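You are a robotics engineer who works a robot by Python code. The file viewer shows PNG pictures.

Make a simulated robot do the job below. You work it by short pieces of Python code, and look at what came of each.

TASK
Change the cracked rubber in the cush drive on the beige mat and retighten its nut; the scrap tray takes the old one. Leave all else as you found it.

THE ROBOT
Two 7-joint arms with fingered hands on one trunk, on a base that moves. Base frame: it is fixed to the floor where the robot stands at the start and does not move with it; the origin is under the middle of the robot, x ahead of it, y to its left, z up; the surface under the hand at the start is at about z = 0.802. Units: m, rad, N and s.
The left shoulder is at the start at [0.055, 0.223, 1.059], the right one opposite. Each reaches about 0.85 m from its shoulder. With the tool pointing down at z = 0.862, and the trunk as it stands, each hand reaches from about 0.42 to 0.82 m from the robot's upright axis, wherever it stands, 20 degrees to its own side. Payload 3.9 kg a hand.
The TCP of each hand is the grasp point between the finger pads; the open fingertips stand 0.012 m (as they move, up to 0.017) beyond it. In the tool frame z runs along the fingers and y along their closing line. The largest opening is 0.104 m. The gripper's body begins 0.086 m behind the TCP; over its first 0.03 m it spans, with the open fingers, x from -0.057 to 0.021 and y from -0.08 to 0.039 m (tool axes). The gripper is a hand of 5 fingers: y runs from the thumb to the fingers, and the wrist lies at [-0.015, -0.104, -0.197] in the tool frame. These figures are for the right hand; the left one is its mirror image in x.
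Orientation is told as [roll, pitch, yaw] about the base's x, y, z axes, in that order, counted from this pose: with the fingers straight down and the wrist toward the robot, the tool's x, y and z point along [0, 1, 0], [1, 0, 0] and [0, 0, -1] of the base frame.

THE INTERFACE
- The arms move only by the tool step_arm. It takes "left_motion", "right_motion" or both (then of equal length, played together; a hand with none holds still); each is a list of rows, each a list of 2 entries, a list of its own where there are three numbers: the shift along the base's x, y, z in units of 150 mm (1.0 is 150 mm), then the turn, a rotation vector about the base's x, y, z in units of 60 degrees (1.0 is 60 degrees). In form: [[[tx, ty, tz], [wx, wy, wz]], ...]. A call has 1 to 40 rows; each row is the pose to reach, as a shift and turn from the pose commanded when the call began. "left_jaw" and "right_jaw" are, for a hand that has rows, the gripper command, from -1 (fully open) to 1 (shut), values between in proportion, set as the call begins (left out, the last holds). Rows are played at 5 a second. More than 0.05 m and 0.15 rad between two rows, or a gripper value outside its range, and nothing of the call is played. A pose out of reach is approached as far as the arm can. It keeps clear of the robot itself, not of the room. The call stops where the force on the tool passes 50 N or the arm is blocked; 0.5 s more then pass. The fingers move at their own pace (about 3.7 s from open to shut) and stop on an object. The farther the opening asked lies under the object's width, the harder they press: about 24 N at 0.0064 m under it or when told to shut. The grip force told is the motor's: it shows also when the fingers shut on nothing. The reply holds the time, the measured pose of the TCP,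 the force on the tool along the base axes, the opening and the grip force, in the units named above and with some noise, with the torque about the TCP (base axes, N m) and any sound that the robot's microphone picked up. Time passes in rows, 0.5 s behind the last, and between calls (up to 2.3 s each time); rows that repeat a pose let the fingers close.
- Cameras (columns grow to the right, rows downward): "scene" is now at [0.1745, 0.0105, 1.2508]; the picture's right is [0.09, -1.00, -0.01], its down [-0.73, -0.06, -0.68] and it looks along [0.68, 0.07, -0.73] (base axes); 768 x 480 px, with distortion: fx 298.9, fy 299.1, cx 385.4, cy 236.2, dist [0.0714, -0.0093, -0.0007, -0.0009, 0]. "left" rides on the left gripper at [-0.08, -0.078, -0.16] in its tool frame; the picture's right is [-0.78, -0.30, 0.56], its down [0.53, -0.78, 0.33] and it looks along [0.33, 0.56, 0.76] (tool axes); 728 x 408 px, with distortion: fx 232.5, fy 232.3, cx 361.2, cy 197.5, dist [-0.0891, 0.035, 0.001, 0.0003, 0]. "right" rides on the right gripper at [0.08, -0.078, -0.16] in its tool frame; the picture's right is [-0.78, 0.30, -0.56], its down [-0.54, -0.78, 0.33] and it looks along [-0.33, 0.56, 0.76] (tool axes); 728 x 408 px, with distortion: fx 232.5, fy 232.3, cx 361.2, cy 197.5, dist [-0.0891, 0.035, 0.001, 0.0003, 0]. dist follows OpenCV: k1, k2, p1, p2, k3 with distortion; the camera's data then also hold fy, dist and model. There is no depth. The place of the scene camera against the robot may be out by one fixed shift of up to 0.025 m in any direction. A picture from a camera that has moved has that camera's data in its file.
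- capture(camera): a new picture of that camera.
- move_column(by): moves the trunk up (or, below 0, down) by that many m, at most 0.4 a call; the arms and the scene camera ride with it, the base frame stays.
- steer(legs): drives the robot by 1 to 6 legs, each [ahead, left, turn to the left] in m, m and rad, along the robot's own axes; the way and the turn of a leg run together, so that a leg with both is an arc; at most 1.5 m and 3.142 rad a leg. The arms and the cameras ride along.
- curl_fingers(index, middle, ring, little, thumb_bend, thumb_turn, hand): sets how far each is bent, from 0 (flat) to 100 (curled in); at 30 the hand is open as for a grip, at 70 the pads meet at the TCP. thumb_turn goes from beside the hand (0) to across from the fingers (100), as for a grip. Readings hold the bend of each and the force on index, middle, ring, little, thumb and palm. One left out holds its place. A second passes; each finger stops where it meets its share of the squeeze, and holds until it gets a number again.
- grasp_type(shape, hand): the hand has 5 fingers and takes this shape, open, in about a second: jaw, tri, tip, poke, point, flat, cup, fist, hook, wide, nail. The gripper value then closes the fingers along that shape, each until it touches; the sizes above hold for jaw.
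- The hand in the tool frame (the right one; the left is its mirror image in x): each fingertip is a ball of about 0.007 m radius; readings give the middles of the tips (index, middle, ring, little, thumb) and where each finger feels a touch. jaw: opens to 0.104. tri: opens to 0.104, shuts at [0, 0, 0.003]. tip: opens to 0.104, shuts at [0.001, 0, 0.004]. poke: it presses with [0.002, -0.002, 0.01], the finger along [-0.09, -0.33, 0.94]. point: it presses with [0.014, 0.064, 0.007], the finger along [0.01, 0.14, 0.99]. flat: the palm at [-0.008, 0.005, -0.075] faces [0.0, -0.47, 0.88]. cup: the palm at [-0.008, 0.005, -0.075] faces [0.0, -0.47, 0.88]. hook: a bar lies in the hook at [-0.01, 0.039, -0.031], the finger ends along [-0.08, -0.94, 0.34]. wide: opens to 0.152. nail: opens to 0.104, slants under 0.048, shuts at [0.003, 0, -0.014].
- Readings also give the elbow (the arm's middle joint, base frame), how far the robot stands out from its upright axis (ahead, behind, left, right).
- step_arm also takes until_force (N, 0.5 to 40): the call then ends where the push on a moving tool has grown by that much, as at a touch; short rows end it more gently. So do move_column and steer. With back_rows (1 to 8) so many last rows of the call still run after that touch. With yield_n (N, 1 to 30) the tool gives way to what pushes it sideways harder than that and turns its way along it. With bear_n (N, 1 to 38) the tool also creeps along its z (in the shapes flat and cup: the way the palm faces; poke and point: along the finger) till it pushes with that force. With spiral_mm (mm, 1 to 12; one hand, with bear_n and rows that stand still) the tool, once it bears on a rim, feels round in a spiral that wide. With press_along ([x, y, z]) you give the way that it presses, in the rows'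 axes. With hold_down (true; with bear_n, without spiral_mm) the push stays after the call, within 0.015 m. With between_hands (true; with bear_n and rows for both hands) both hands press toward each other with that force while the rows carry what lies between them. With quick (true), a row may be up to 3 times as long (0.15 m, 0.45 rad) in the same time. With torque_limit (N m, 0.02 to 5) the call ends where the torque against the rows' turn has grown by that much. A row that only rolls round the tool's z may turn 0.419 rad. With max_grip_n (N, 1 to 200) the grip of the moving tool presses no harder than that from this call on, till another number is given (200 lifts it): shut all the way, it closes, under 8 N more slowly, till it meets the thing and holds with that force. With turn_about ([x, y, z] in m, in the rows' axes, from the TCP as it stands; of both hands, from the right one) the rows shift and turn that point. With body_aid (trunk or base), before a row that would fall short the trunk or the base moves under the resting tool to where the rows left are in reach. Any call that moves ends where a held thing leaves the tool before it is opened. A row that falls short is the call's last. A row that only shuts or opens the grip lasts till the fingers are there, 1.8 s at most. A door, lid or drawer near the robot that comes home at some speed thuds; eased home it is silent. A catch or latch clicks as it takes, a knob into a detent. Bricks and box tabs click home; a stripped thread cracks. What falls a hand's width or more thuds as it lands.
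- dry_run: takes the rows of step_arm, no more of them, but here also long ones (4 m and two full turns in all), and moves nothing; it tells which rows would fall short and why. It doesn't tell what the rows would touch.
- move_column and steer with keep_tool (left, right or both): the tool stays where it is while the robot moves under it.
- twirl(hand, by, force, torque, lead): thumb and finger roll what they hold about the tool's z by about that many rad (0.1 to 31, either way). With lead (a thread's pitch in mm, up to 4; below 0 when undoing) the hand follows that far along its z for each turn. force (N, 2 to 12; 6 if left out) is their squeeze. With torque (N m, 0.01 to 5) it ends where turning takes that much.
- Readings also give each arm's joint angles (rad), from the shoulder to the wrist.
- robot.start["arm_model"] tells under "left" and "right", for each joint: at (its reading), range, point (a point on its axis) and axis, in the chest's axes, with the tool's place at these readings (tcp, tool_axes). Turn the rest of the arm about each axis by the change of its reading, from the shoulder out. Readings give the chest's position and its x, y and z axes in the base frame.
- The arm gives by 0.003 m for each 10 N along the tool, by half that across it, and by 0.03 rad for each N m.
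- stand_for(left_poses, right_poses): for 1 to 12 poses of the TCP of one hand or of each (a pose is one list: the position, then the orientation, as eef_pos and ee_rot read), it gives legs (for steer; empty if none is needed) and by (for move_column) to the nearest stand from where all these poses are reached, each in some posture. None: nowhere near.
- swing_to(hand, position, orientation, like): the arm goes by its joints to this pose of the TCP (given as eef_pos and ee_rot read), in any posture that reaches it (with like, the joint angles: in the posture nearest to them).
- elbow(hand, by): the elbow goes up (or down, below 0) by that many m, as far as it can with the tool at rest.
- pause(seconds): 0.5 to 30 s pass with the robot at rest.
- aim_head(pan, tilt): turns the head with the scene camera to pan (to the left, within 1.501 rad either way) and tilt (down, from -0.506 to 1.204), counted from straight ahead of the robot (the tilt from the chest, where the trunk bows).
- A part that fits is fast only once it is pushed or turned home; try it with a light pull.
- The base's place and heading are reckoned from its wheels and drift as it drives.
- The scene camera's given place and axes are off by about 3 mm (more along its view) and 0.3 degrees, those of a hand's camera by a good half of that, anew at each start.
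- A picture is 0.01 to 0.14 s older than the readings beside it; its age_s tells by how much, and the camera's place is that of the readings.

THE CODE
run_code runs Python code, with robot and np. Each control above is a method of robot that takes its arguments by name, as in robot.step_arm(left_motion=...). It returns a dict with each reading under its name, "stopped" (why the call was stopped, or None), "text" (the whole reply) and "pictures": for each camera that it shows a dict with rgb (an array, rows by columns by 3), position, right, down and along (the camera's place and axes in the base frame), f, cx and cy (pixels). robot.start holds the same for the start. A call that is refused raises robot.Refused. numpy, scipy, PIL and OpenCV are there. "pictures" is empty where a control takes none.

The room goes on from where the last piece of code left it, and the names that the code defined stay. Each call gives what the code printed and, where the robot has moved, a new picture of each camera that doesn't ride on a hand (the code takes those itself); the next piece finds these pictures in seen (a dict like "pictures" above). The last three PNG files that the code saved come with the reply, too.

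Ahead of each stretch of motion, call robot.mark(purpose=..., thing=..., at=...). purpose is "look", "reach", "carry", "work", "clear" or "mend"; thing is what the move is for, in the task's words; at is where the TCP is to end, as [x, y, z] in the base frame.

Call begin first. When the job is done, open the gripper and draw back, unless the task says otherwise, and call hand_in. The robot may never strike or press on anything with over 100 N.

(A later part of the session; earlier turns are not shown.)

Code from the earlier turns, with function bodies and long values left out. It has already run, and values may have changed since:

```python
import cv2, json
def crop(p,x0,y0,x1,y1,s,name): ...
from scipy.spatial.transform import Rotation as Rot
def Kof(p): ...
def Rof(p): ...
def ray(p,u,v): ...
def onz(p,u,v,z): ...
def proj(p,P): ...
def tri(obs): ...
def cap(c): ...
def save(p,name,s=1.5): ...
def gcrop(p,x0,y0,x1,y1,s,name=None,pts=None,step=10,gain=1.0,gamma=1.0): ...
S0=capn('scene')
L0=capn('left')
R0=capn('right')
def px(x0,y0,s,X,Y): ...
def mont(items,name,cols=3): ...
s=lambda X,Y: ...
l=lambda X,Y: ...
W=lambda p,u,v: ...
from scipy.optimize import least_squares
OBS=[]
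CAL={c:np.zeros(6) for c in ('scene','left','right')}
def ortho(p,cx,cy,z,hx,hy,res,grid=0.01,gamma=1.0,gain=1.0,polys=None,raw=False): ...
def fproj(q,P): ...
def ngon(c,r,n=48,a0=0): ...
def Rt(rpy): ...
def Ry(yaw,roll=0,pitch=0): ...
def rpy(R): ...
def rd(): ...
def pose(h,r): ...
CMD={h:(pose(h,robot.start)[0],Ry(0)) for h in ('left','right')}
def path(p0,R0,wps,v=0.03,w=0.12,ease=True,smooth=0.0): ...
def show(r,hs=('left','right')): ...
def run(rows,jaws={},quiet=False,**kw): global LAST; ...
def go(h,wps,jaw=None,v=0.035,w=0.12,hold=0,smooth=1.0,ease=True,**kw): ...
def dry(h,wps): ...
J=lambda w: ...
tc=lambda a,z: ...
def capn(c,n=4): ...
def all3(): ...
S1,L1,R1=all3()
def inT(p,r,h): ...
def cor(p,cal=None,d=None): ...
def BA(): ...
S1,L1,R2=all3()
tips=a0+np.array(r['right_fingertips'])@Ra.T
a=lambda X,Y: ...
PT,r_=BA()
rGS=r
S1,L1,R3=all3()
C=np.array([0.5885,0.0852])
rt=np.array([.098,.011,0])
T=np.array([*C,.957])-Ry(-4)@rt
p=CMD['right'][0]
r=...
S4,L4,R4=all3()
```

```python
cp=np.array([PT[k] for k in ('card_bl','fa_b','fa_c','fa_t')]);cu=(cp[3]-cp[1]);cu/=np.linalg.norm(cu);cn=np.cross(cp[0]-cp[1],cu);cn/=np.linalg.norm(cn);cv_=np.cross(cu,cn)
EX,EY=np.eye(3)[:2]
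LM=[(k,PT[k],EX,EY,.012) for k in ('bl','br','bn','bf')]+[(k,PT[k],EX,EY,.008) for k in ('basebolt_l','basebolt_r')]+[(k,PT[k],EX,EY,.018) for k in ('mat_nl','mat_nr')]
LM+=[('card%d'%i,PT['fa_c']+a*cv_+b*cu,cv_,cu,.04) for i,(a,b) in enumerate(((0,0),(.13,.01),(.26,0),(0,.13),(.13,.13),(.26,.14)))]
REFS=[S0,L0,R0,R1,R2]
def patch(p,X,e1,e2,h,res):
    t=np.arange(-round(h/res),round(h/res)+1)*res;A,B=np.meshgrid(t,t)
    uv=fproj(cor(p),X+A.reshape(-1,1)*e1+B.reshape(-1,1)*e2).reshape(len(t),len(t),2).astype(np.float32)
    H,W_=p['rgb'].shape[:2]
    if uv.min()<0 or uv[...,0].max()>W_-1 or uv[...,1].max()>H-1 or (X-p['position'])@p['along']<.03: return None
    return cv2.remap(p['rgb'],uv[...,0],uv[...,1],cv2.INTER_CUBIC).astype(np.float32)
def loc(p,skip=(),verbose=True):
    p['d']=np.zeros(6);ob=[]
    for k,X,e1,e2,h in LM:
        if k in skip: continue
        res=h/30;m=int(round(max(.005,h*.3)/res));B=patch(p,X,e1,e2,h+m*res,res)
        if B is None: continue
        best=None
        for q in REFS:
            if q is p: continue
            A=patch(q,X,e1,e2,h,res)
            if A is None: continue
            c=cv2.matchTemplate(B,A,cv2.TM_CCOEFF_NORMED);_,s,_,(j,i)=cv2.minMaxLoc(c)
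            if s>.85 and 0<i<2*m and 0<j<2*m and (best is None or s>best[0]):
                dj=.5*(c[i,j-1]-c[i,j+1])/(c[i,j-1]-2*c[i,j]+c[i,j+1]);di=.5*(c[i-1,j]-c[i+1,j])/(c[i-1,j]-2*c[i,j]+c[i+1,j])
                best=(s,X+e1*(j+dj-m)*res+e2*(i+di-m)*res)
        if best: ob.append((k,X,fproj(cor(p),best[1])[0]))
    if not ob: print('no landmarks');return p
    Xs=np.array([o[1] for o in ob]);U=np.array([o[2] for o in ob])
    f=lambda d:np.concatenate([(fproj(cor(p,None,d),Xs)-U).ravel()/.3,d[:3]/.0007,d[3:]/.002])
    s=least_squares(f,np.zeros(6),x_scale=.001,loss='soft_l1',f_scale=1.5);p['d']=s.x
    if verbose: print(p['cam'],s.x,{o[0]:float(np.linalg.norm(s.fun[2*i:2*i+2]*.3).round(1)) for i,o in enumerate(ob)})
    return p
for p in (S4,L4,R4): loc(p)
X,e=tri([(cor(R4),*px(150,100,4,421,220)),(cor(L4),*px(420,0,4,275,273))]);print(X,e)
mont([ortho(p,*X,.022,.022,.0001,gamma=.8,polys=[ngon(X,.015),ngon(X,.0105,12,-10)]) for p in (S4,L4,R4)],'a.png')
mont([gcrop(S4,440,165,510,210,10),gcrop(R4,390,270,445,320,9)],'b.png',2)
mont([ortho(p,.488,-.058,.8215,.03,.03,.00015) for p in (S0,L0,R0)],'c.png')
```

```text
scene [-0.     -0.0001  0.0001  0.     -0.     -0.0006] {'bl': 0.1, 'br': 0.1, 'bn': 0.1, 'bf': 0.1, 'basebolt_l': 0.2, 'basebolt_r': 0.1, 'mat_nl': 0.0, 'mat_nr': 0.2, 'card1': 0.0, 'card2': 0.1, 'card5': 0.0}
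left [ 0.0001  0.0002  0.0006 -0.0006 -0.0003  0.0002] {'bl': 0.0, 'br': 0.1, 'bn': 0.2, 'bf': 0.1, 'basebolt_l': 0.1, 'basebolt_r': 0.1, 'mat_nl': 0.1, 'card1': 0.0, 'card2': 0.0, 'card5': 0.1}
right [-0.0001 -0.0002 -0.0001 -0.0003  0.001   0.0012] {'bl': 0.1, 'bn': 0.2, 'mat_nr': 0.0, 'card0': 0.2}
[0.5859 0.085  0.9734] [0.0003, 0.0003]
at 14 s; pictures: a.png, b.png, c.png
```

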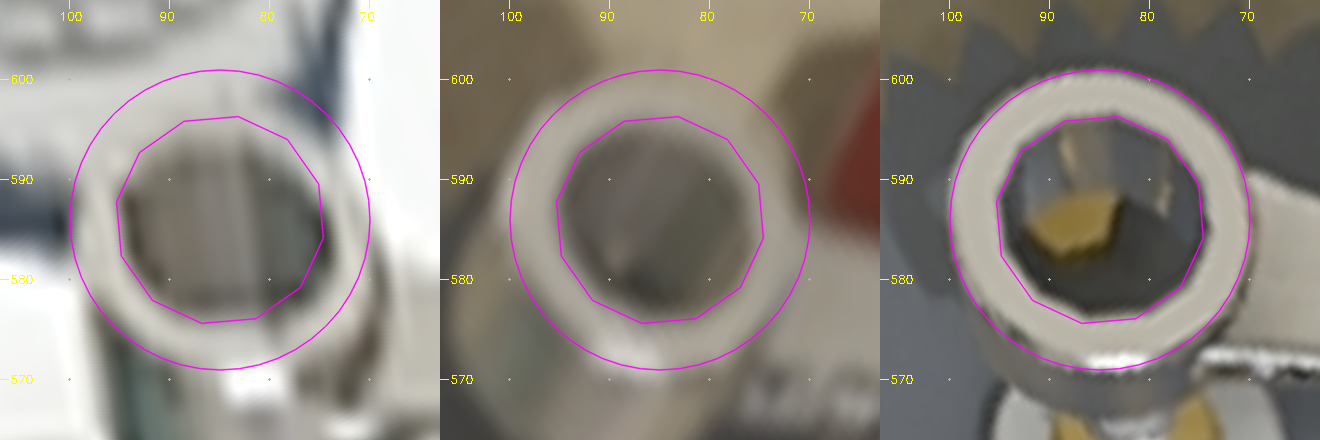

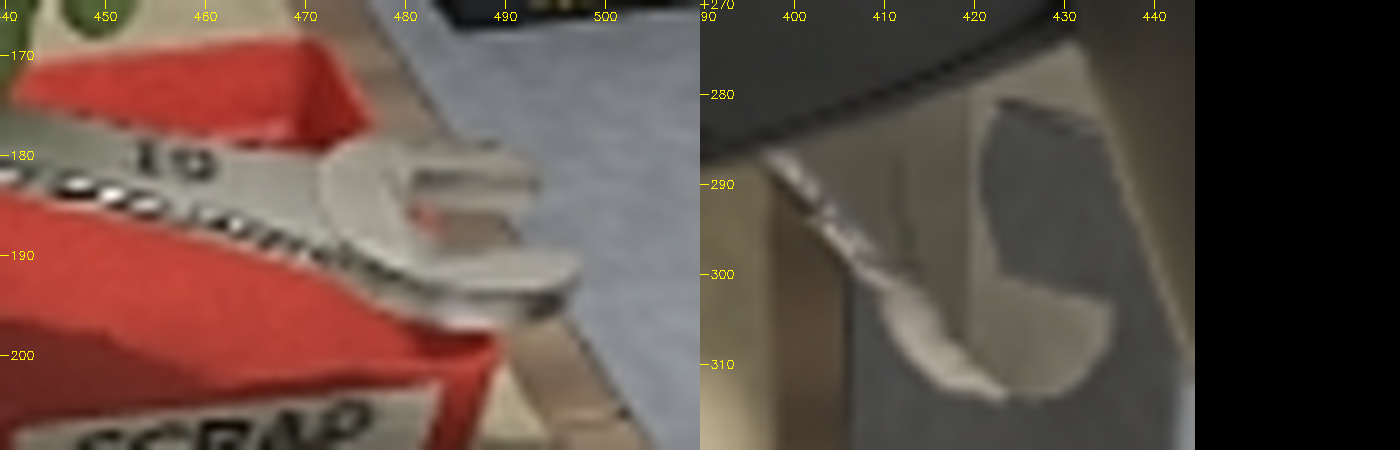

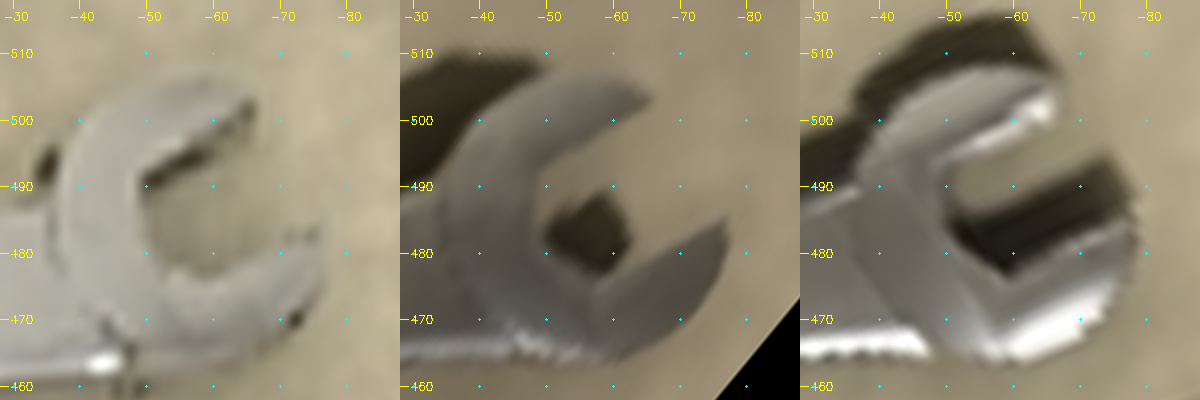

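```python
# spanner pose from ring + jaw points
ax=np.array([np.sin(np.radians(13.4)),-np.cos(np.radians(13.4)),0]);ay=np.cross([0,0,1],ax);RS0=np.array([ax,ay,[0,0,1]]).T
toS=lambda P:RS0.T@(np.array(P)-PT['ring'])
SP={'ring':np.zeros(3),'n19':toS(PT['n19']),'tipN':toS([.4858,-.0770,.8215]),'tipF':toS([.5035,-.0665,.8215]),'inN':toS([.4755,-.0585,.8215]),'inF':toS([.4935,-.0485,.8215])}
print(SP)
def fitS(ob,x0):
    f=lambda x:np.concatenate([fproj(cor(p),x[:3]+Rot.from_euler('xyz',x[3:]).apply(SP[k]))[0]-uv for k,p,uv in ob])
    s=least_squares(f,x0,x_scale=.001);print(s.x[:3],np.degrees(s.x[3:]),s.fun.round(1));return s.x
a=lambda X,Y:px(440,165,10,X,Y);b=lambda X,Y:px(390,270,9,X-700,Y)
xs=fitS([('ring',R4,px(150,100,4,421,220)),('ring',L4,px(420,0,4,275,273)),('n19',S4,a(177,160)),('tipN',S4,a(582,252)),('tipF',S4,a(538,172)),('inF',S4,a(412,170)),('tipN',R4,b(1115,298)),('inN',R4,b(998,275)),('inF',R4,b(998,98))],[*X,0,.1,-1.75])
RS=Rot.from_euler('xyz',xs[3:]).as_matrix()
from scipy.ndimage import map_coordinates
def polar(p,c,Rm,r0,r1,n=360,m=200):
    th=np.radians(np.arange(n)*360/n);rr=np.linspace(r0,r1,m);T,Rr=np.meshgrid(th,rr)
    P=c+np.stack([Rr*np.cos(T),Rr*np.sin(T),0*T],-1).reshape(-1,3)@Rm.T
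    uv=fproj(cor(p),P).reshape(m,n,2).astype(np.float32);return cv2.remap(p['rgb'],uv[...,0],uv[...,1],cv2.INTER_CUBIC),rr
ims=[]
for p,c,Rm in ((R4,xs[:3],RS),(R2,PT['ring'],RS0)):
    im,rr=polar(p,c,Rm,.008,.017,1080,270);ims.append(im);g=np.gradient(im.astype(float).mean(2),axis=0)
    e=rr[:140][g[:140].argmax(0)];F=np.fft.rfft(e)/len(e)*2;print(e.mean(),np.abs(F[[1,2,6,12]])*1000,-np.degrees(np.angle(F[12]))/12, np.median(rr[150:][g[150:].argmin(0)]))
mont(ims,'a.png',1)
def wire(p,polys,x0,y0,x1,y1,s,gamma=1):
    c=gcrop(p,x0,y0,x1,y1,s,gamma=gamma);x0=max(0,int(x0));y0=max(0,int(y0))
    for pl in polys:
        uv=fproj(cor(p),np.array(pl));cv2.polylines(c,[(((uv-[x0,y0]+.5)*s-.5)*16).round().astype(np.int32)],True,(255,0,255),1,cv2.LINE_AA,4)
    return c
def around(p,P,polys,half,size=450,gamma=1):
    u,v=fproj(cor(p),P)[0];h=int(half/((np.array(P)-p['position'])@p['along'])*p['f'])+1;s=max(1,size//(2*h))
    return wire(p,polys,int(u)-h,int(v)-h,int(u)+h,int(v)+h,s,gamma)
z3=lambda pl,z:[(a[0],a[1],z) for a in pl]
def nutw(ang,zt=.927,zb=.915,R=.01097,c=None):
    h=ngon(C if c is None else c,R,6,ang);return [z3(h,zt)]+[[(*a,zt),(*a,zb)] for a in h]
mont([around(p,[*C,.92],nutw(20)+[z3(ngon(C,.021),.9125)],.026,480) for p in (S0,L0,R0,R1,R2,R4)],'b.png')
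```

```text
{'ring': array([0., 0., 0.]), 'n19': array([ 0.1556,  0.0007, -0.0024]), 'tipN': array([ 0.2184, -0.0014, -0.0015]), 'tipF': array([ 0.2123,  0.0182, -0.0015]), 'inN': array([ 0.1981, -0.0072, -0.0015]), 'inF': array([ 0.1925,  0.0127, -0.0015])}
[0.586  0.0848 0.9734] [ -4.566    6.0651 -98.6994] [ 0.2  0.4 -0.1 -0.2 -0.5  0.1 -0.2 -0.  -0.1  0.3 -0.1 -0.3 -0.5  0.9  0.5  0.2  0.2 -1.3]
0.010490148698884759 [0.541  0.062  0.0586 0.1176] 1.320421836039499 0.015092936802973978
0.010435718711276333 [0.3192 0.0765 0.0058 0.1003] 1.8679265555666948 0.01475836431226766
at 14 s; pictures: a.png, b.png
```

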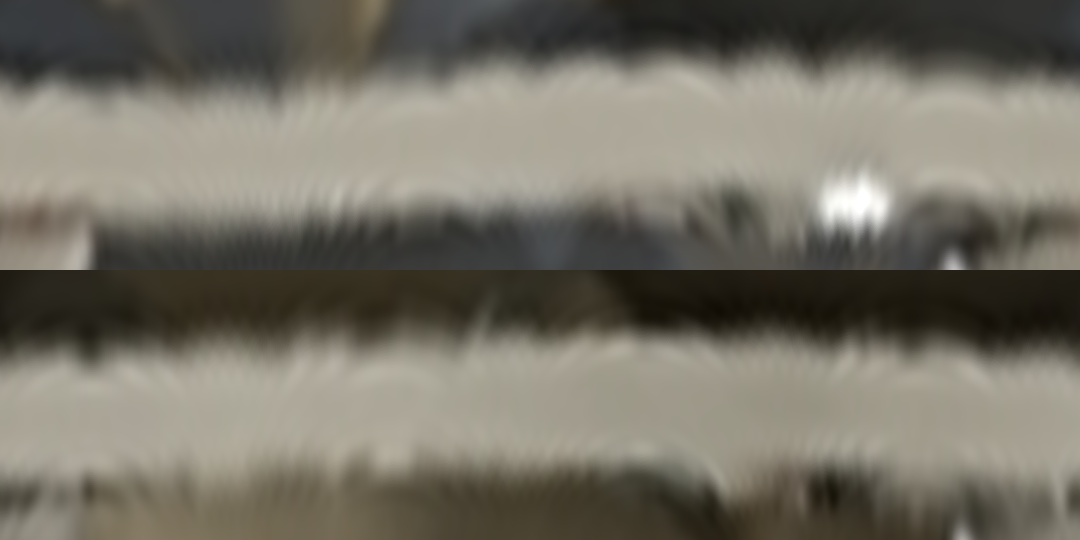

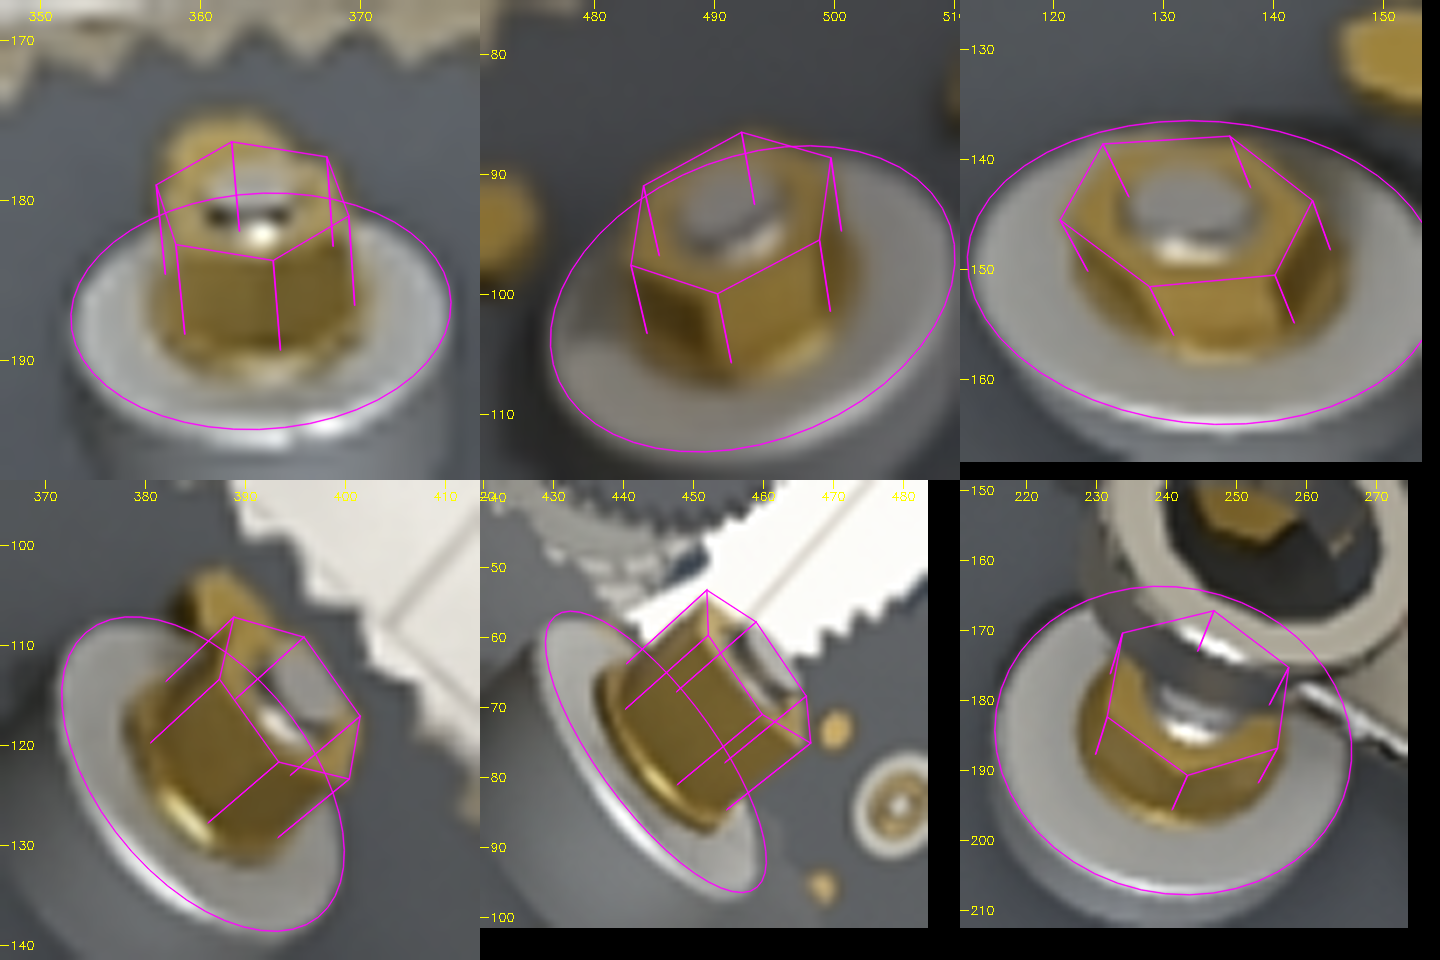

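```python
r4=r
def toolpose(p,h):
    # tool pose from the localised hand camera
    q=cor(p);Rc=Rof(q);t,Rm=MOUNT[h];x=CAL[h];t=t+Rm@x[:3];Rm=Rm@Rot.from_rotvec(x[3:]).as_matrix()
    R=Rc@Rm.T;return q['position']-R@t,R
Rm=np.mean([inT(R0,robot.start,'right')[1],inT(R4,r4,'right')[1],inT(R3,rGS,'right')[1],np.diag([-1,1,1])@inT(L0,robot.start,'left')[1]@np.diag([-1,1,1]),np.diag([-1,1,1])@inT(L4,r4,'left')[1]@np.diag([-1,1,1])],0)
u,_,vt=np.linalg.svd(Rm);Rm=u@vt
MOUNT={'right':(np.array([.08,-.078,-.16]),Rm),'left':(np.array([-.08,-.078,-.16]),np.diag([-1,1,1])@Rm@np.diag([-1,1,1]))}
tp,tR=toolpose(R4,'right');print(tp,np.degrees(rpy(tR)),CMD['right'][0])
SP['jaw']=np.array([.2008,.0043,-.006])
Rrel=tR.T@RS;jt=tR.T@(xs[:3]+RS@SP['jaw']-tp);print(jt)
Rz=lambda a:Rot.from_euler('z',a,degrees=True).as_matrix()
def spose(jawang,back=0,z=.9205):
    R=Rz(jawang-15)@Rrel.T;return np.array([*C,z])-back*Rz(jawang)[:,0]-R@jt,R
print(spose(-100,.034)[0],np.degrees(rpy(spose(-100)[1])))
for uvb,uvt in (((120,250),(0,131)),((207,192),(165,125)),((108,200),(52,145))):
    b=onz(cor(S0),*uvb,.81);o,d=ray(cor(S0),*uvt);t=(b-o)[:2]@d[:2]/(d[:2]@d[:2]);print(b,o+t*d)
dry('left',[([.39,.34,1.16],Ry(10))])
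dry('right',[spose(-100,.034,.96),spose(-100,.034),spose(-100),spose(-70),spose(-40),spose(-20)])
```

```text
[ 0.5718 -0.0132  0.9594] [-0.0948  0.2001 -4.144 ] [ 0.5707 -0.0118  0.957 ]
[-0.0998 -0.0049  0.0137]
[0.634  0.2114 0.9231] [ -6.5004  -3.8721 -20.4811]
[0.4932 0.5271 0.81  ] [0.4977 0.5243 1.0369]
[0.6694 0.4577 0.81  ] [0.6674 0.4599 0.966 ]
[0.6237 0.6453 0.81  ] [0.62   0.6479 0.9397]
every row is in reach
left fingertips at the last pose, as now bent (base frame): [[0.448, 0.344, 1.159], [0.446, 0.361, 1.158], [0.444, 0.378, 1.162], [0.438, 0.392, 1.181], [0.331, 0.329, 1.16]]
right hand would fall short: row 1, 2, 3, 4 (row 1: joint 2 at its end (1 is at the shoulder); short by 0.071 m and 0.105 rad; another posture of the arm reaches the last pose; with body_aid the robot looks for a place from which the rows are in reach)
right fingertips at the last pose, as now bent (base frame): [[0.506, 0.156, 0.922], [0.52, 0.148, 0.923], [0.532, 0.137, 0.929], [0.545, 0.13, 0.942], [0.495, 0.129, 0.921]]
at 14 s; pictures: scene
```

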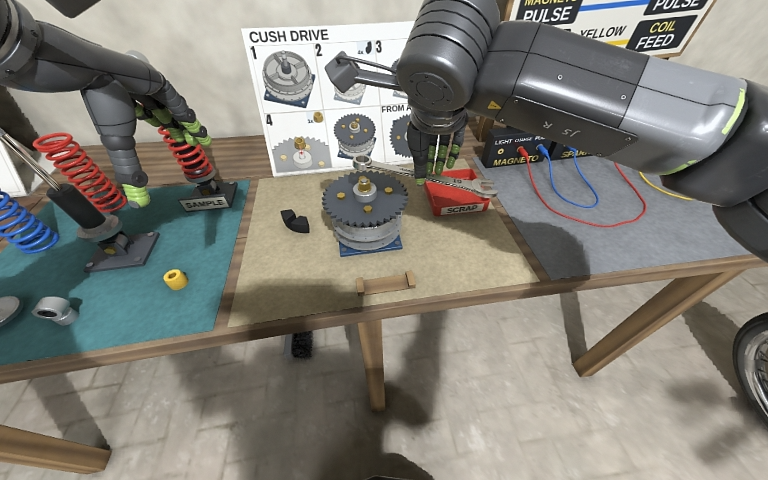

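```python
def dry1(h,wps):
    p0,Ra=CMD[h]
    rows=[[list(map(float,(np.array(a)-p0)/.15)),list(map(float,Rot.from_matrix(b@Ra.T).as_rotvec()/np.radians(60)))] for a,b in wps]
    return robot.dry_run(**{h+'_motion':rows})['text'].split('\n')[0][:210]
for ang in (-70,-60,-50,-40,-30,-20,-10,0,10,20,30):
    print(ang,spose(ang)[0],dry1('right',[spose(ang,.032)]),'||',dry1('right',[spose(ang)]))
print(r4['right_joint angles'],r4['right_elbow'],r4['chest position'])
```

```text
-70 [0.5765 0.1853 0.9231] every row is in reach || every row is in reach
-60 [0.5593 0.1817 0.9231] every row is in reach || every row is in reach
-50 [0.543  0.1751 0.9231] every row is in reach || every row is in reach
-40 [0.528  0.1659 0.9231] every row is in reach || every row is in reach
-30 [0.5149 0.1541 0.9231] every row is in reach || every row is in reach
-20 [0.5041 0.1403 0.9231] every row is in reach || every row is in reach
-10 [0.4958 0.1248 0.9231] every row is in reach || every row is in reach
0 [0.4903 0.1081 0.9231] every row is in reach || right hand would fall short: row 1 (row 1: joint 7 at its end (1 is at the shoulder); short by 0.014 m and 0.14 rad; another posture of the arm reaches the last pose; with body_aid the robot looks for a place f
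10 [0.4878 0.0907 0.9231] right hand would fall short: row 1 (row 1: joint 7 at its end (1 is at the shoulder); short by 0.026 m and 0.297 rad; another posture of the arm reaches the last pose; with body_aid the robot looks for a place  || right hand would fall short: row 1 (row 1: joint 7 at its end (1 is at the shoulder); short by 0.03 m and 0.367 rad; another posture of the arm reaches the last pose; with body_aid the robot looks for a place f
20 [0.4884 0.0732 0.9231] right hand would fall short: row 1 (row 1: joint 7 at its end (1 is at the shoulder); short by 0.041 m and 0.541 rad; another posture of the arm reaches the last pose; with body_aid the robot looks for a place  || right hand would fall short: row 1 (row 1: joint 7 at its end (1 is at the shoulder); short by 0.039 m and 0.576 rad; another posture of the arm reaches the last pose; with body_aid the robot looks for a place 
30 [0.492  0.056  0.9231] right hand would fall short: row 1 (row 1: joint 7 at its end (1 is at the shoulder); short by 0.047 m and 0.768 rad; another posture of the arm reaches the last pose; with body_aid the robot looks for a place  || right hand would fall short: row 1 (row 1: joint 7 at its end (1 is at the shoulder); short by 0.044 m and 0.803 rad; another posture of the arm reaches the last pose; with body_aid the robot looks for a place 
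[1.815, 0.304, -1.374, 1.606, -2.112, 1.641, -1.845] [0.3699, -0.2991, 1.0918] [0.0184, 0.0003, 1.066]
at 14 s; pictures: scene
```

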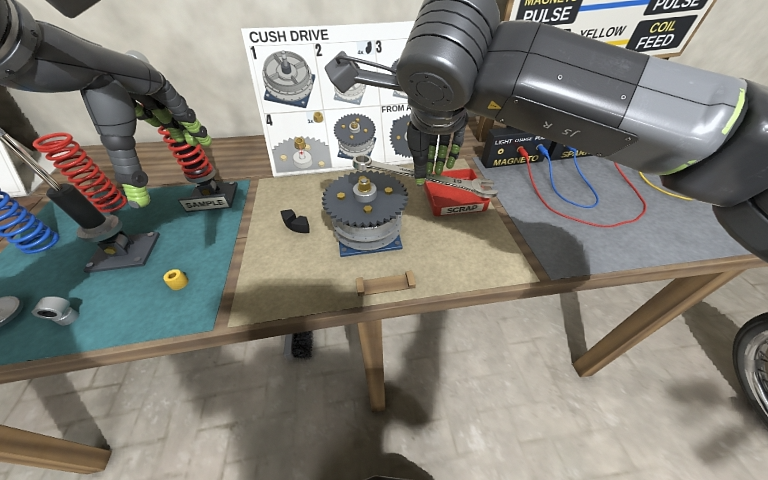

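```python
for th in (6,9,12,14):
    Q=Rz(-th);tf=lambda w:(Q@np.array(w[0]),Q@w[1])
    ok=lambda h,w:'Y' if dry1(h,[tf(w)]).startswith('every') else 'n'
    print(th,'right',[(a,ok('right',spose(a,.032))+ok('right',spose(a))) for a in (-120,-110,-100,-90,-40,-30,-20,-10,0)])
    print('   left tray',[(a,ok('left',([.69,-.08,.85],Ry(a)))) for a in (-90,-70,-50,-30,-10,10,30)])
    print('   left hub',[(a,ok('left',([*C,.88],Ry(a)))) for a in (-90,-70,-50,-30,10,30,50,70,90,110)])
    print('   left rubber',[(a,ok('left',([.59,.24,.82],Ry(a)))) for a in (-90,-70,-60,-50,-40,-30,10,30,50,70,90,110,130)])
```

```text
6 right [(-120, 'nn'), (-110, 'nn'), (-100, 'nn'), (-90, 'nY'), (-40, 'YY'), (-30, 'YY'), (-20, 'YY'), (-10, 'YY'), (0, 'Yn')]
   left tray [(-90, 'n'), (-70, 'n'), (-50, 'n'), (-30, 'n'), (-10, 'n'), (10, 'n'), (30, 'n')]
   left hub [(-90, 'Y'), (-70, 'Y'), (-50, 'Y'), (-30, 'Y'), (10, 'n'), (30, 'n'), (50, 'n'), (70, 'n'), (90, 'n'), (110, 'n')]
   left rubber [(-90, 'Y'), (-70, 'Y'), (-60, 'Y'), (-50, 'Y'), (-40, 'Y'), (-30, 'Y'), (10, 'Y'), (30, 'Y'), (50, 'Y'), (70, 'Y'), (90, 'Y'), (110, 'Y'), (130, 'Y')]
9 right [(-120, 'nn'), (-110, 'nn'), (-100, 'nY'), (-90, 'YY'), (-40, 'YY'), (-30, 'YY'), (-20, 'YY'), (-10, 'YY'), (0, 'YY')]
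   left tray [(-90, 'n'), (-70, 'n'), (-50, 'n'), (-30, 'n'), (-10, 'n'), (10, 'n'), (30, 'n')]
   left hub [(-90, 'Y'), (-70, 'Y'), (-50, 'Y'), (-30, 'Y'), (10, 'n'), (30, 'n'), (50, 'n'), (70, 'n'), (90, 'n'), (110, 'n')]
   left rubber [(-90, 'Y'), (-70, 'Y'), (-60, 'Y'), (-50, 'Y'), (-40, 'Y'), (-30, 'Y'), (10, 'Y'), (30, 'Y'), (50, 'Y'), (70, 'Y'), (90, 'Y'), (110, 'Y'), (130, 'Y')]
12 right [(-120, 'nn'), (-110, 'nY'), (-100, 'nY'), (-90, 'YY'), (-40, 'YY'), (-30, 'YY'), (-20, 'YY'), (-10, 'YY'), (0, 'YY')]
   left tray [(-90, 'n'), (-70, 'n'), (-50, 'n'), (-30, 'n'), (-10, 'n'), (10, 'n'), (30, 'n')]
   left hub [(-90, 'Y'), (-70, 'Y'), (-50, 'n'), (-30, 'n'), (10, 'n'), (30, 'n'), (50, 'n'), (70, 'n'), (90, 'n'), (110, 'n')]
   left rubber [(-90, 'Y'), (-70, 'Y'), (-60, 'Y'), (-50, 'Y'), (-40, 'Y'), (-30, 'Y'), (10, 'Y'), (30, 'Y'), (50, 'Y'), (70, 'n'), (90, 'n'), (110, 'n'), (130, 'n')]
14 right [(-120, 'nn'), (-110, 'nY'), (-100, 'YY'), (-90, 'YY'), (-40, 'YY'), (-30, 'YY'), (-20, 'YY'), (-10, 'YY'), (0, 'YY')]
   left tray [(-90, 'n'), (-70, 'n'), (-50, 'n'), (-30, 'n'), (-10, 'n'), (10, 'n'), (30, 'n')]
   left hub [(-90, 'n'), (-70, 'n'), (-50, 'n'), (-30, 'n'), (10, 'n'), (30, 'n'), (50, 'n'), (70, 'n'), (90, 'n'), (110, 'n')]
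   left rubber [(-90, 'Y'), (-70, 'Y'), (-60, 'Y'), (-50, 'Y'), (-40, 'Y'), (-30, 'Y'), (10, 'Y'), (30, 'Y'), (50, 'n'), (70, 'n'), (90, 'n'), (110, 'n'), (130, 'n')]
at 14 s; pictures: scene
```

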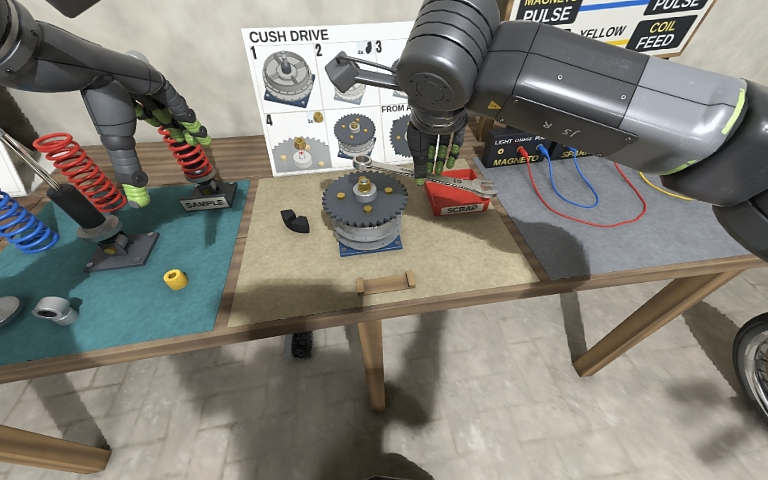

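```python
AM=robot.start['arm_model']
CH=(np.array(r4['chest position']),np.array(r4['chest axes']).T)
def fk(h,q,ch=None):
    ch=ch or CH;m=AM[h];R=np.eye(3);t=np.zeros(3);pts=[]
    for i in range(7):
        a=np.array(m['axis'][i]);a/=np.linalg.norm(a);p=np.array(m['point'][i]);pts.append(R@p+t)
        Ri=cv2.Rodrigues(a*(q[i]-m['at'][i]))[0];t=R@(p-Ri@p)+t;R=R@Ri
    return ch[0]+ch[1]@(R@np.array(m['tcp'])+t),ch[1]@R@np.array(m['tool_axes']).T,ch[0]+np.array(pts)@ch[1].T
def ik(h,P,R,q0,ch=None,reg=.002):
    lo,hi=np.array(AM[h]['range']).T;q0=np.clip(q0,lo+.021,hi-.021)
    def f(q):
        a,B,_=fk(h,q,ch);return np.concatenate([a-P,.2*Rot.from_matrix(B@R.T).as_rotvec(),reg*(q-q0)])
    s=least_squares(f,q0,bounds=(lo+.02,hi-.02));return s.x,np.linalg.norm(s.fun[:6])
print(fk('right',r4['right_joint angles'])[0],r4['right_eef_pos'])
for dz in (0,-.05,-.1):
    ch=(CH[0]+[0,0,dz],CH[1]);print('dz',dz)
    for seq in ((-40,-60,-70,-80,-90),(-30,-20,-10,0,10,20,30)):
        q=np.array(r4['right_joint angles'])
        for a in seq:
            q,e=ik('right',*spose(a),q,ch);print(a,q.round(2),round(e,4),fk('right',q,ch)[2][3].round(3))
print(dry1('left',[([*C,.88],Ry(-30))]))
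```

```text
[ 0.57   -0.0148  0.9625] [0.5708, -0.0122, 0.9593]
dz 0
-40 [ 1.76 -0.01 -1.44  1.46 -2.14  1.27 -2.34] 0.0 [ 0.383 -0.199  1.073]
-60 [ 1.79 -0.19 -1.48  1.2  -2.21  1.4  -2.1 ] 0.0 [ 0.373 -0.143  1.083]
-70 [ 1.8  -0.28 -1.49  1.03 -2.23  1.45 -2.02] 0.0 [ 0.364 -0.113  1.085]
-80 [ 1.85 -0.38 -1.56  0.82 -2.17  1.46 -1.94] 0.0013 [ 0.35  -0.083  1.096]
-90 [ 1.84 -0.38 -1.57  0.79 -2.19  1.49 -1.82] 0.018 [ 0.35  -0.083  1.095]
-30 [ 1.73  0.07 -1.41  1.54 -2.07  1.2  -2.51] 0.0 [ 0.384 -0.226  1.065]
-20 [ 1.71  0.14 -1.38  1.6  -1.97  1.14 -2.71] 0.0 [ 0.383 -0.25   1.058]
-10 [ 1.68  0.21 -1.35  1.62 -1.85  1.1  -2.95] 0.0 [ 0.38  -0.271  1.049]
0 [ 2.01  0.28 -1.77  1.71 -1.57  0.71 -2.98] 0.0189 [ 0.364 -0.295  1.148]
10 [ 2.17  0.3  -1.97  1.83 -1.57  0.49 -2.98] 0.046 [ 0.347 -0.304  1.19 ]
20 [ 2.48  0.   -2.55  1.53 -2.73 -0.66 -1.7 ] 0.0001 [ 0.306 -0.213  1.273]
30 [ 2.43  0.03 -2.55  1.44 -2.8  -0.83 -1.8 ] 0.0 [ 0.317 -0.222  1.26 ]
dz -0.05
-40 [ 1.83 -0.03 -1.37  1.41 -2.06  1.33 -2.4 ] 0.0 [ 0.381 -0.195  1.048]
-60 [ 1.88 -0.2  -1.42  1.16 -2.15  1.45 -2.16] 0.0 [ 0.369 -0.139  1.06 ]
-70 [ 1.89 -0.3  -1.44  0.98 -2.17  1.49 -2.08] 0.0 [ 0.358 -0.108  1.064]
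-80 [ 1.96 -0.38 -1.57  0.8  -2.06  1.47 -1.98] 0.0039 [ 0.344 -0.083  1.08 ]
-90 [ 1.95 -0.38 -1.57  0.77 -2.09  1.5  -1.86] 0.0206 [ 0.345 -0.083  1.077]
-30 [ 1.8   0.05 -1.33  1.5  -2.    1.28 -2.56] 0.0 [ 0.383 -0.22   1.039]
-20 [ 1.77  0.12 -1.29  1.56 -1.91  1.23 -2.75] 0.0 [ 0.383 -0.243  1.029]
-10 [ 1.73  0.18 -1.25  1.58 -1.79  1.21 -2.98] 0.0 [ 0.382 -0.263  1.018]
0 [ 1.99  0.29 -1.59  1.7  -1.57  0.88 -2.98] 0.024 [ 0.364 -0.298  1.094]
10 [ 2.1   0.35 -1.73  1.81 -1.57  0.72 -2.98] 0.0531 [ 0.35  -0.317  1.122]
20 [ 2.36  0.34 -2.08  1.93 -1.57  0.33 -2.98] 0.0814 [ 0.315 -0.316  1.189]
30 [ 2.52  0.03 -2.55  1.4  -2.79 -0.93 -1.74] 0.0001 [ 0.298 -0.221  1.232]
dz -0.1
-40 [ 1.91 -0.05 -1.3   1.35 -2.    1.39 -2.46] 0.0 [ 0.376 -0.187  1.024]
-60 [ 1.96 -0.22 -1.36  1.08 -2.09  1.49 -2.23] 0.0 [ 0.361 -0.132  1.038]
-70 [ 1.99 -0.33 -1.38  0.89 -2.11  1.52 -2.15] 0.0 [ 0.349 -0.1    1.042]
-80 [ 2.07 -0.38 -1.57  0.76 -1.95  1.48 -2.03] 0.0084 [ 0.335 -0.083  1.061]
-90 [ 2.06 -0.38 -1.57  0.73 -1.99  1.51 -1.91] 0.0251 [ 0.336 -0.083  1.057]
-30 [ 1.87  0.02 -1.26  1.43 -1.93  1.35 -2.61] 0.0 [ 0.38  -0.211  1.013]
-20 [ 1.83  0.09 -1.21  1.49 -1.85  1.31 -2.8 ] 0.0 [ 0.381 -0.233  1.002]
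-10 [ 1.93  0.19 -1.35  1.52 -1.6   1.14 -2.98] 0.0008 [ 0.373 -0.265  1.032]
0 [ 1.98  0.27 -1.42  1.65 -1.57  1.05 -2.98] 0.0291 [ 0.366 -0.293  1.042]
10 [ 2.02  0.35 -1.48  1.77 -1.57  0.95 -2.98] 0.0593 [ 0.356 -0.316  1.054]
20 [ 2.17  0.41 -1.67  1.89 -1.57  0.74 -2.98] 0.0905 [ 0.336 -0.337  1.089]
30 [ 2.59  0.02 -2.55  1.33 -2.78 -1.04 -1.68] 0.0001 [ 0.282 -0.218  1.198]
every row is in reach
at 14 s; pictures: scene
```

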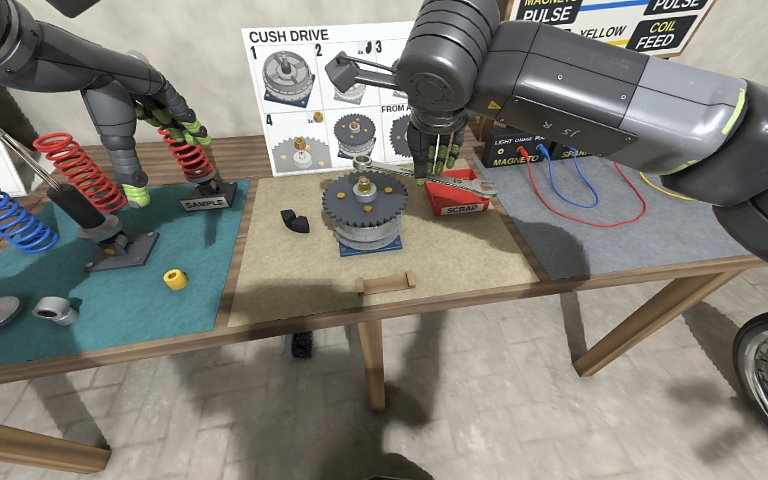

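```python
ringT=tR.T@(xs[:3]-tp)
Rb=RS0@Rrel.T;Pb=PT['ring']-Rb@ringT;print(Pb,np.degrees(rpy(Rb)))
robot.mark(purpose='mend',thing='spanner',at=list(map(float,Pb)))
p=CMD['right'][0]
r=go('right',[(Pb+[.01,-.006,.14],Rb),(Pb+[-.008,-.002,.11],Rb),(Pb+[-.008,-.002,.04],None),(Pb+[0,0,.015],None),(Pb+[0,0,.006],None)],v=[.025,.025,.025,.015,.008],hold=2)
S5,L5,R5=all3();gcrop(L5,480,60,728,260,4,'a.png',gamma=.7);gcrop(R5,150,100,480,330,4,'b.png',gamma=.7)
loc(R5);loc(L5);print(toolpose(R5,'right')[0])
```

```text
[0.4608 0.0388 0.8196] [-6.5004 -3.8721 17.9189]
t 17.5 stopped: None
right joints allow a turn about the tool's z of: [5.236, -0.873]
right pos [0.4604, 0.037, 0.8278] rot [-6.3 -3.5 18. ] F [0.0, -0.3, -1.7] M [0.01, 0.02, 0.02] w 0.0159 gf 24.0 ff [10.7, 8.0, 2.0, 0.0, 19.6, 0.0]
   right_mean force [-0.05, 0.02, -1.67]
   right_touch [[0.0045, 0.0114, 0.0031], [-0.0123, 0.0095, 0.0029], [-0.027, 0.0077, 0.0056], None, [-0.0002, -0.009, 0.0017]]
   right joints allow a turn about the tool's z of [5.236, -0.873]
right [-0.0007  0.0003  0.0005 -0.0007  0.0016  0.0006] {'bl': 0.3, 'br': 0.1, 'bn': 0.4, 'bf': 0.6, 'basebolt_l': 0.1, 'card3': 0.2}
left [-0.      0.0002  0.0005 -0.0007 -0.0002  0.0002] {'bl': 0.0, 'br': 0.0, 'bn': 0.1, 'bf': 0.1, 'basebolt_l': 0.1, 'mat_nl': 0.1, 'card1': 0.0, 'card2': 0.1, 'card5': 0.1}
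[0.4606 0.0375 0.8283]
at 18 s; pictures: scene, a.png, b.png
```

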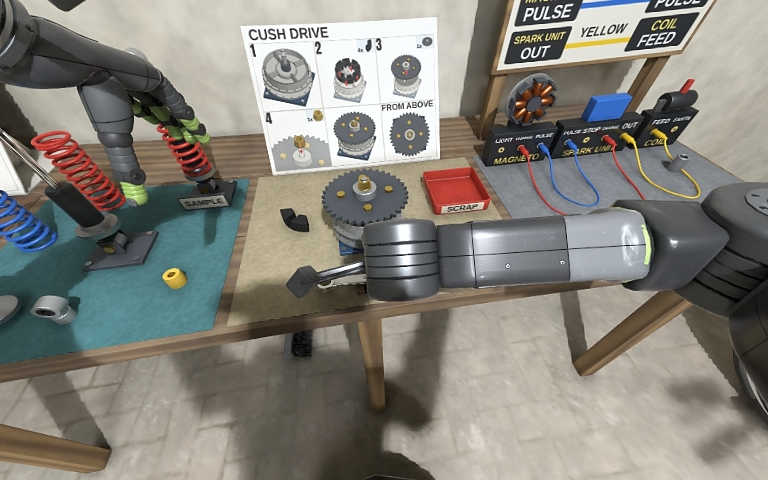

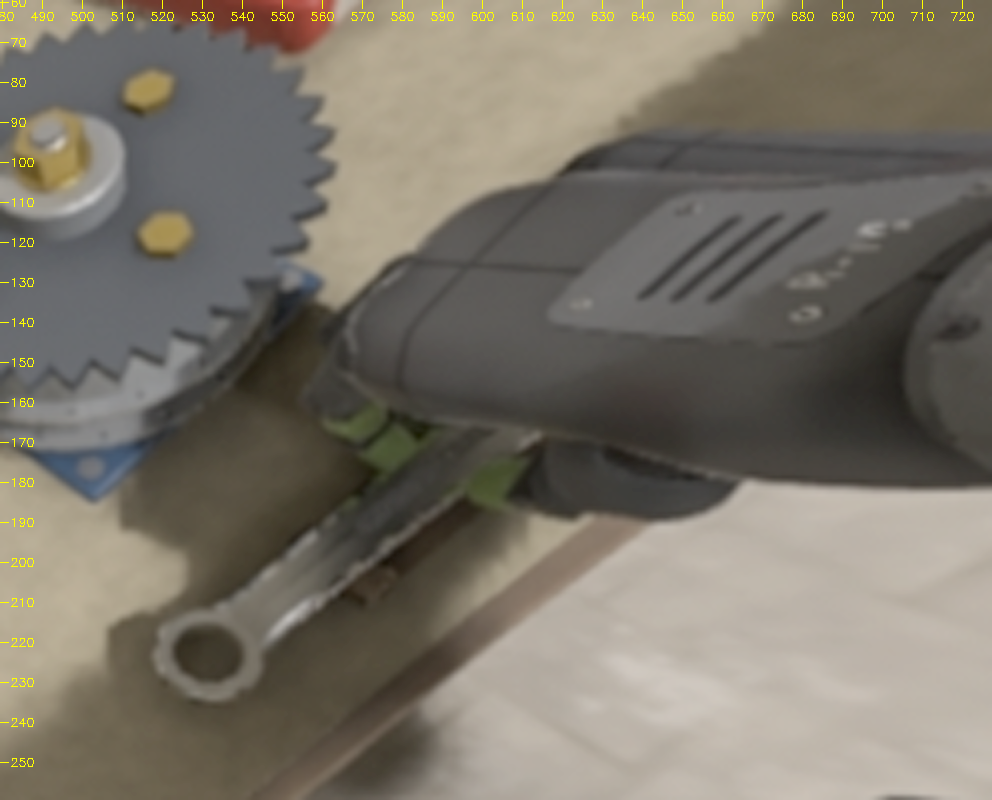

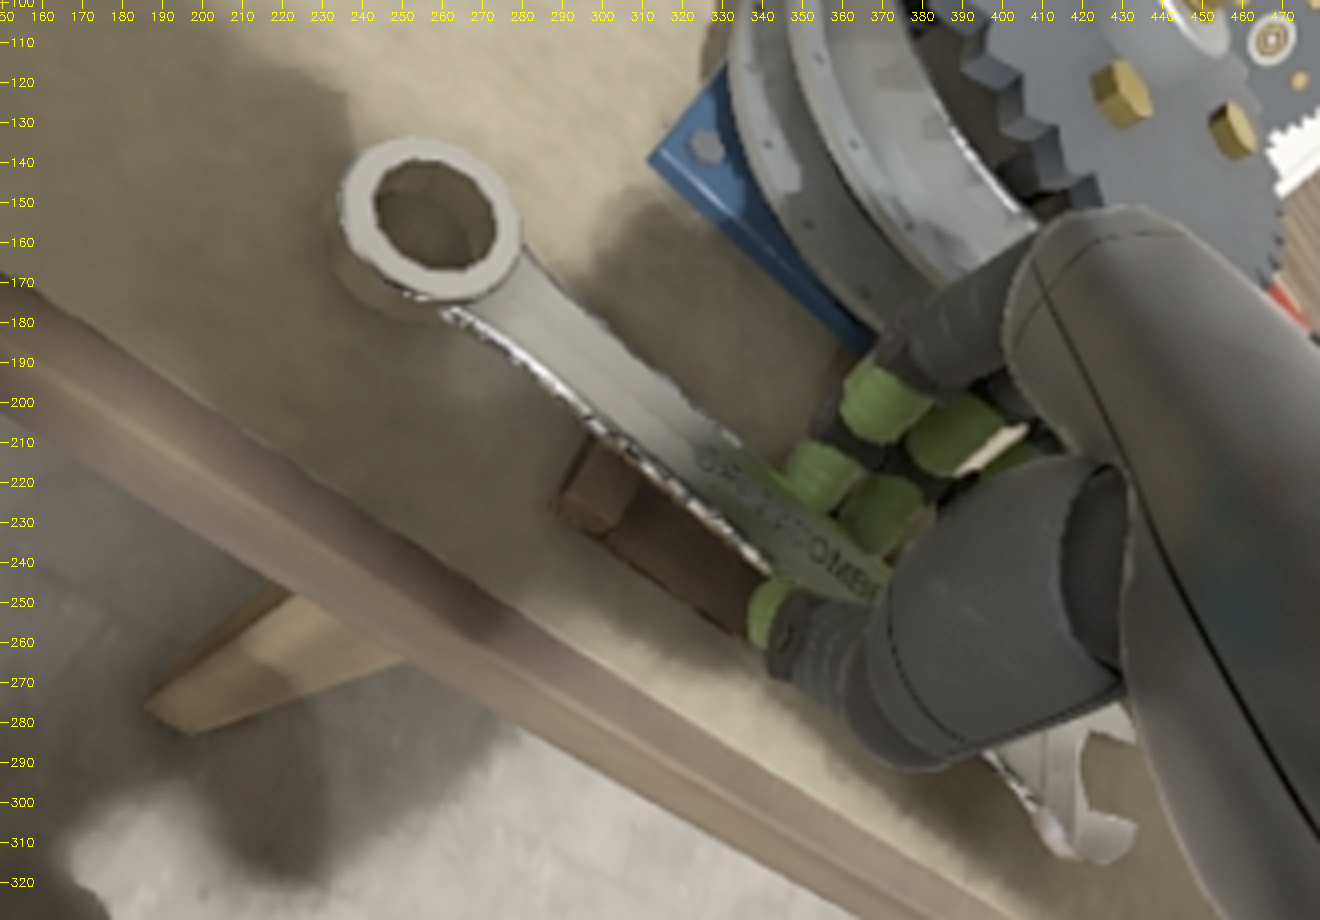

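```python
r=go('right',[(CMD['right'][0]+[0,.002,-.0035],None),(CMD['right'][0]+[0,.002,-.0095],None)],v=.002,until_force=3,ease=False)
r=go('right',[(CMD['right'][0],None)],jaw=J(.036),hold=1)
S5,L5,R5=all3();gcrop(L5,480,60,728,260,4,'a.png',gamma=.7);gcrop(R5,150,100,480,330,4,'b.png',gamma=.7)
```

```text
t 19.4 stopped: stopped in row 6 (right hand): the force on the tool changed by as much as was asked; the commanded pose now lies on the row's line, as far along as the tool got
right joints allow a turn about the tool's z of: [5.061, -0.873] | stopped in row 6 (right hand): the force on the tool changed by as much as was asked; the commanded pose now lies on the row's line, as far along as the tool got
right pos [0.4597, 0.0411, 0.8199] rot [-6.4 -3.6 18. ] F [0.5, 0.6, -0.5] M [-0.02, 0.0, -0.01] w 0.0155 gf 24.4 ff [9.7, 7.7, 3.5, 0.0, 19.2, 0.1]
   right_touch [[0.0044, 0.0112, 0.0028], [-0.0096, 0.0087, 0.0034], [-0.0262, 0.0077, 0.0048], None, [-0.0008, -0.0098, 0.0033]]
   right joints allow a turn about the tool's z of [5.061, -0.873]
t 21.0 stopped: None
right joints allow a turn about the tool's z of: [5.061, -0.873]
right pos [0.4596, 0.0408, 0.8198] rot [-6.3 -3.7 17.9] F [-0.5, -0.2, 1.3] M [0.0, 0.02, -0.03] w 0.0367 gf 0.1 ff [0.0, 0.0, 0.1, 0.0, 0.0, 0.0]
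   right_mean force [-0.15, -0.05, 0.07]
   right joints allow a turn about the tool's z of [5.061, -0.873]
at 21 s; pictures: scene, a.png, b.png
```

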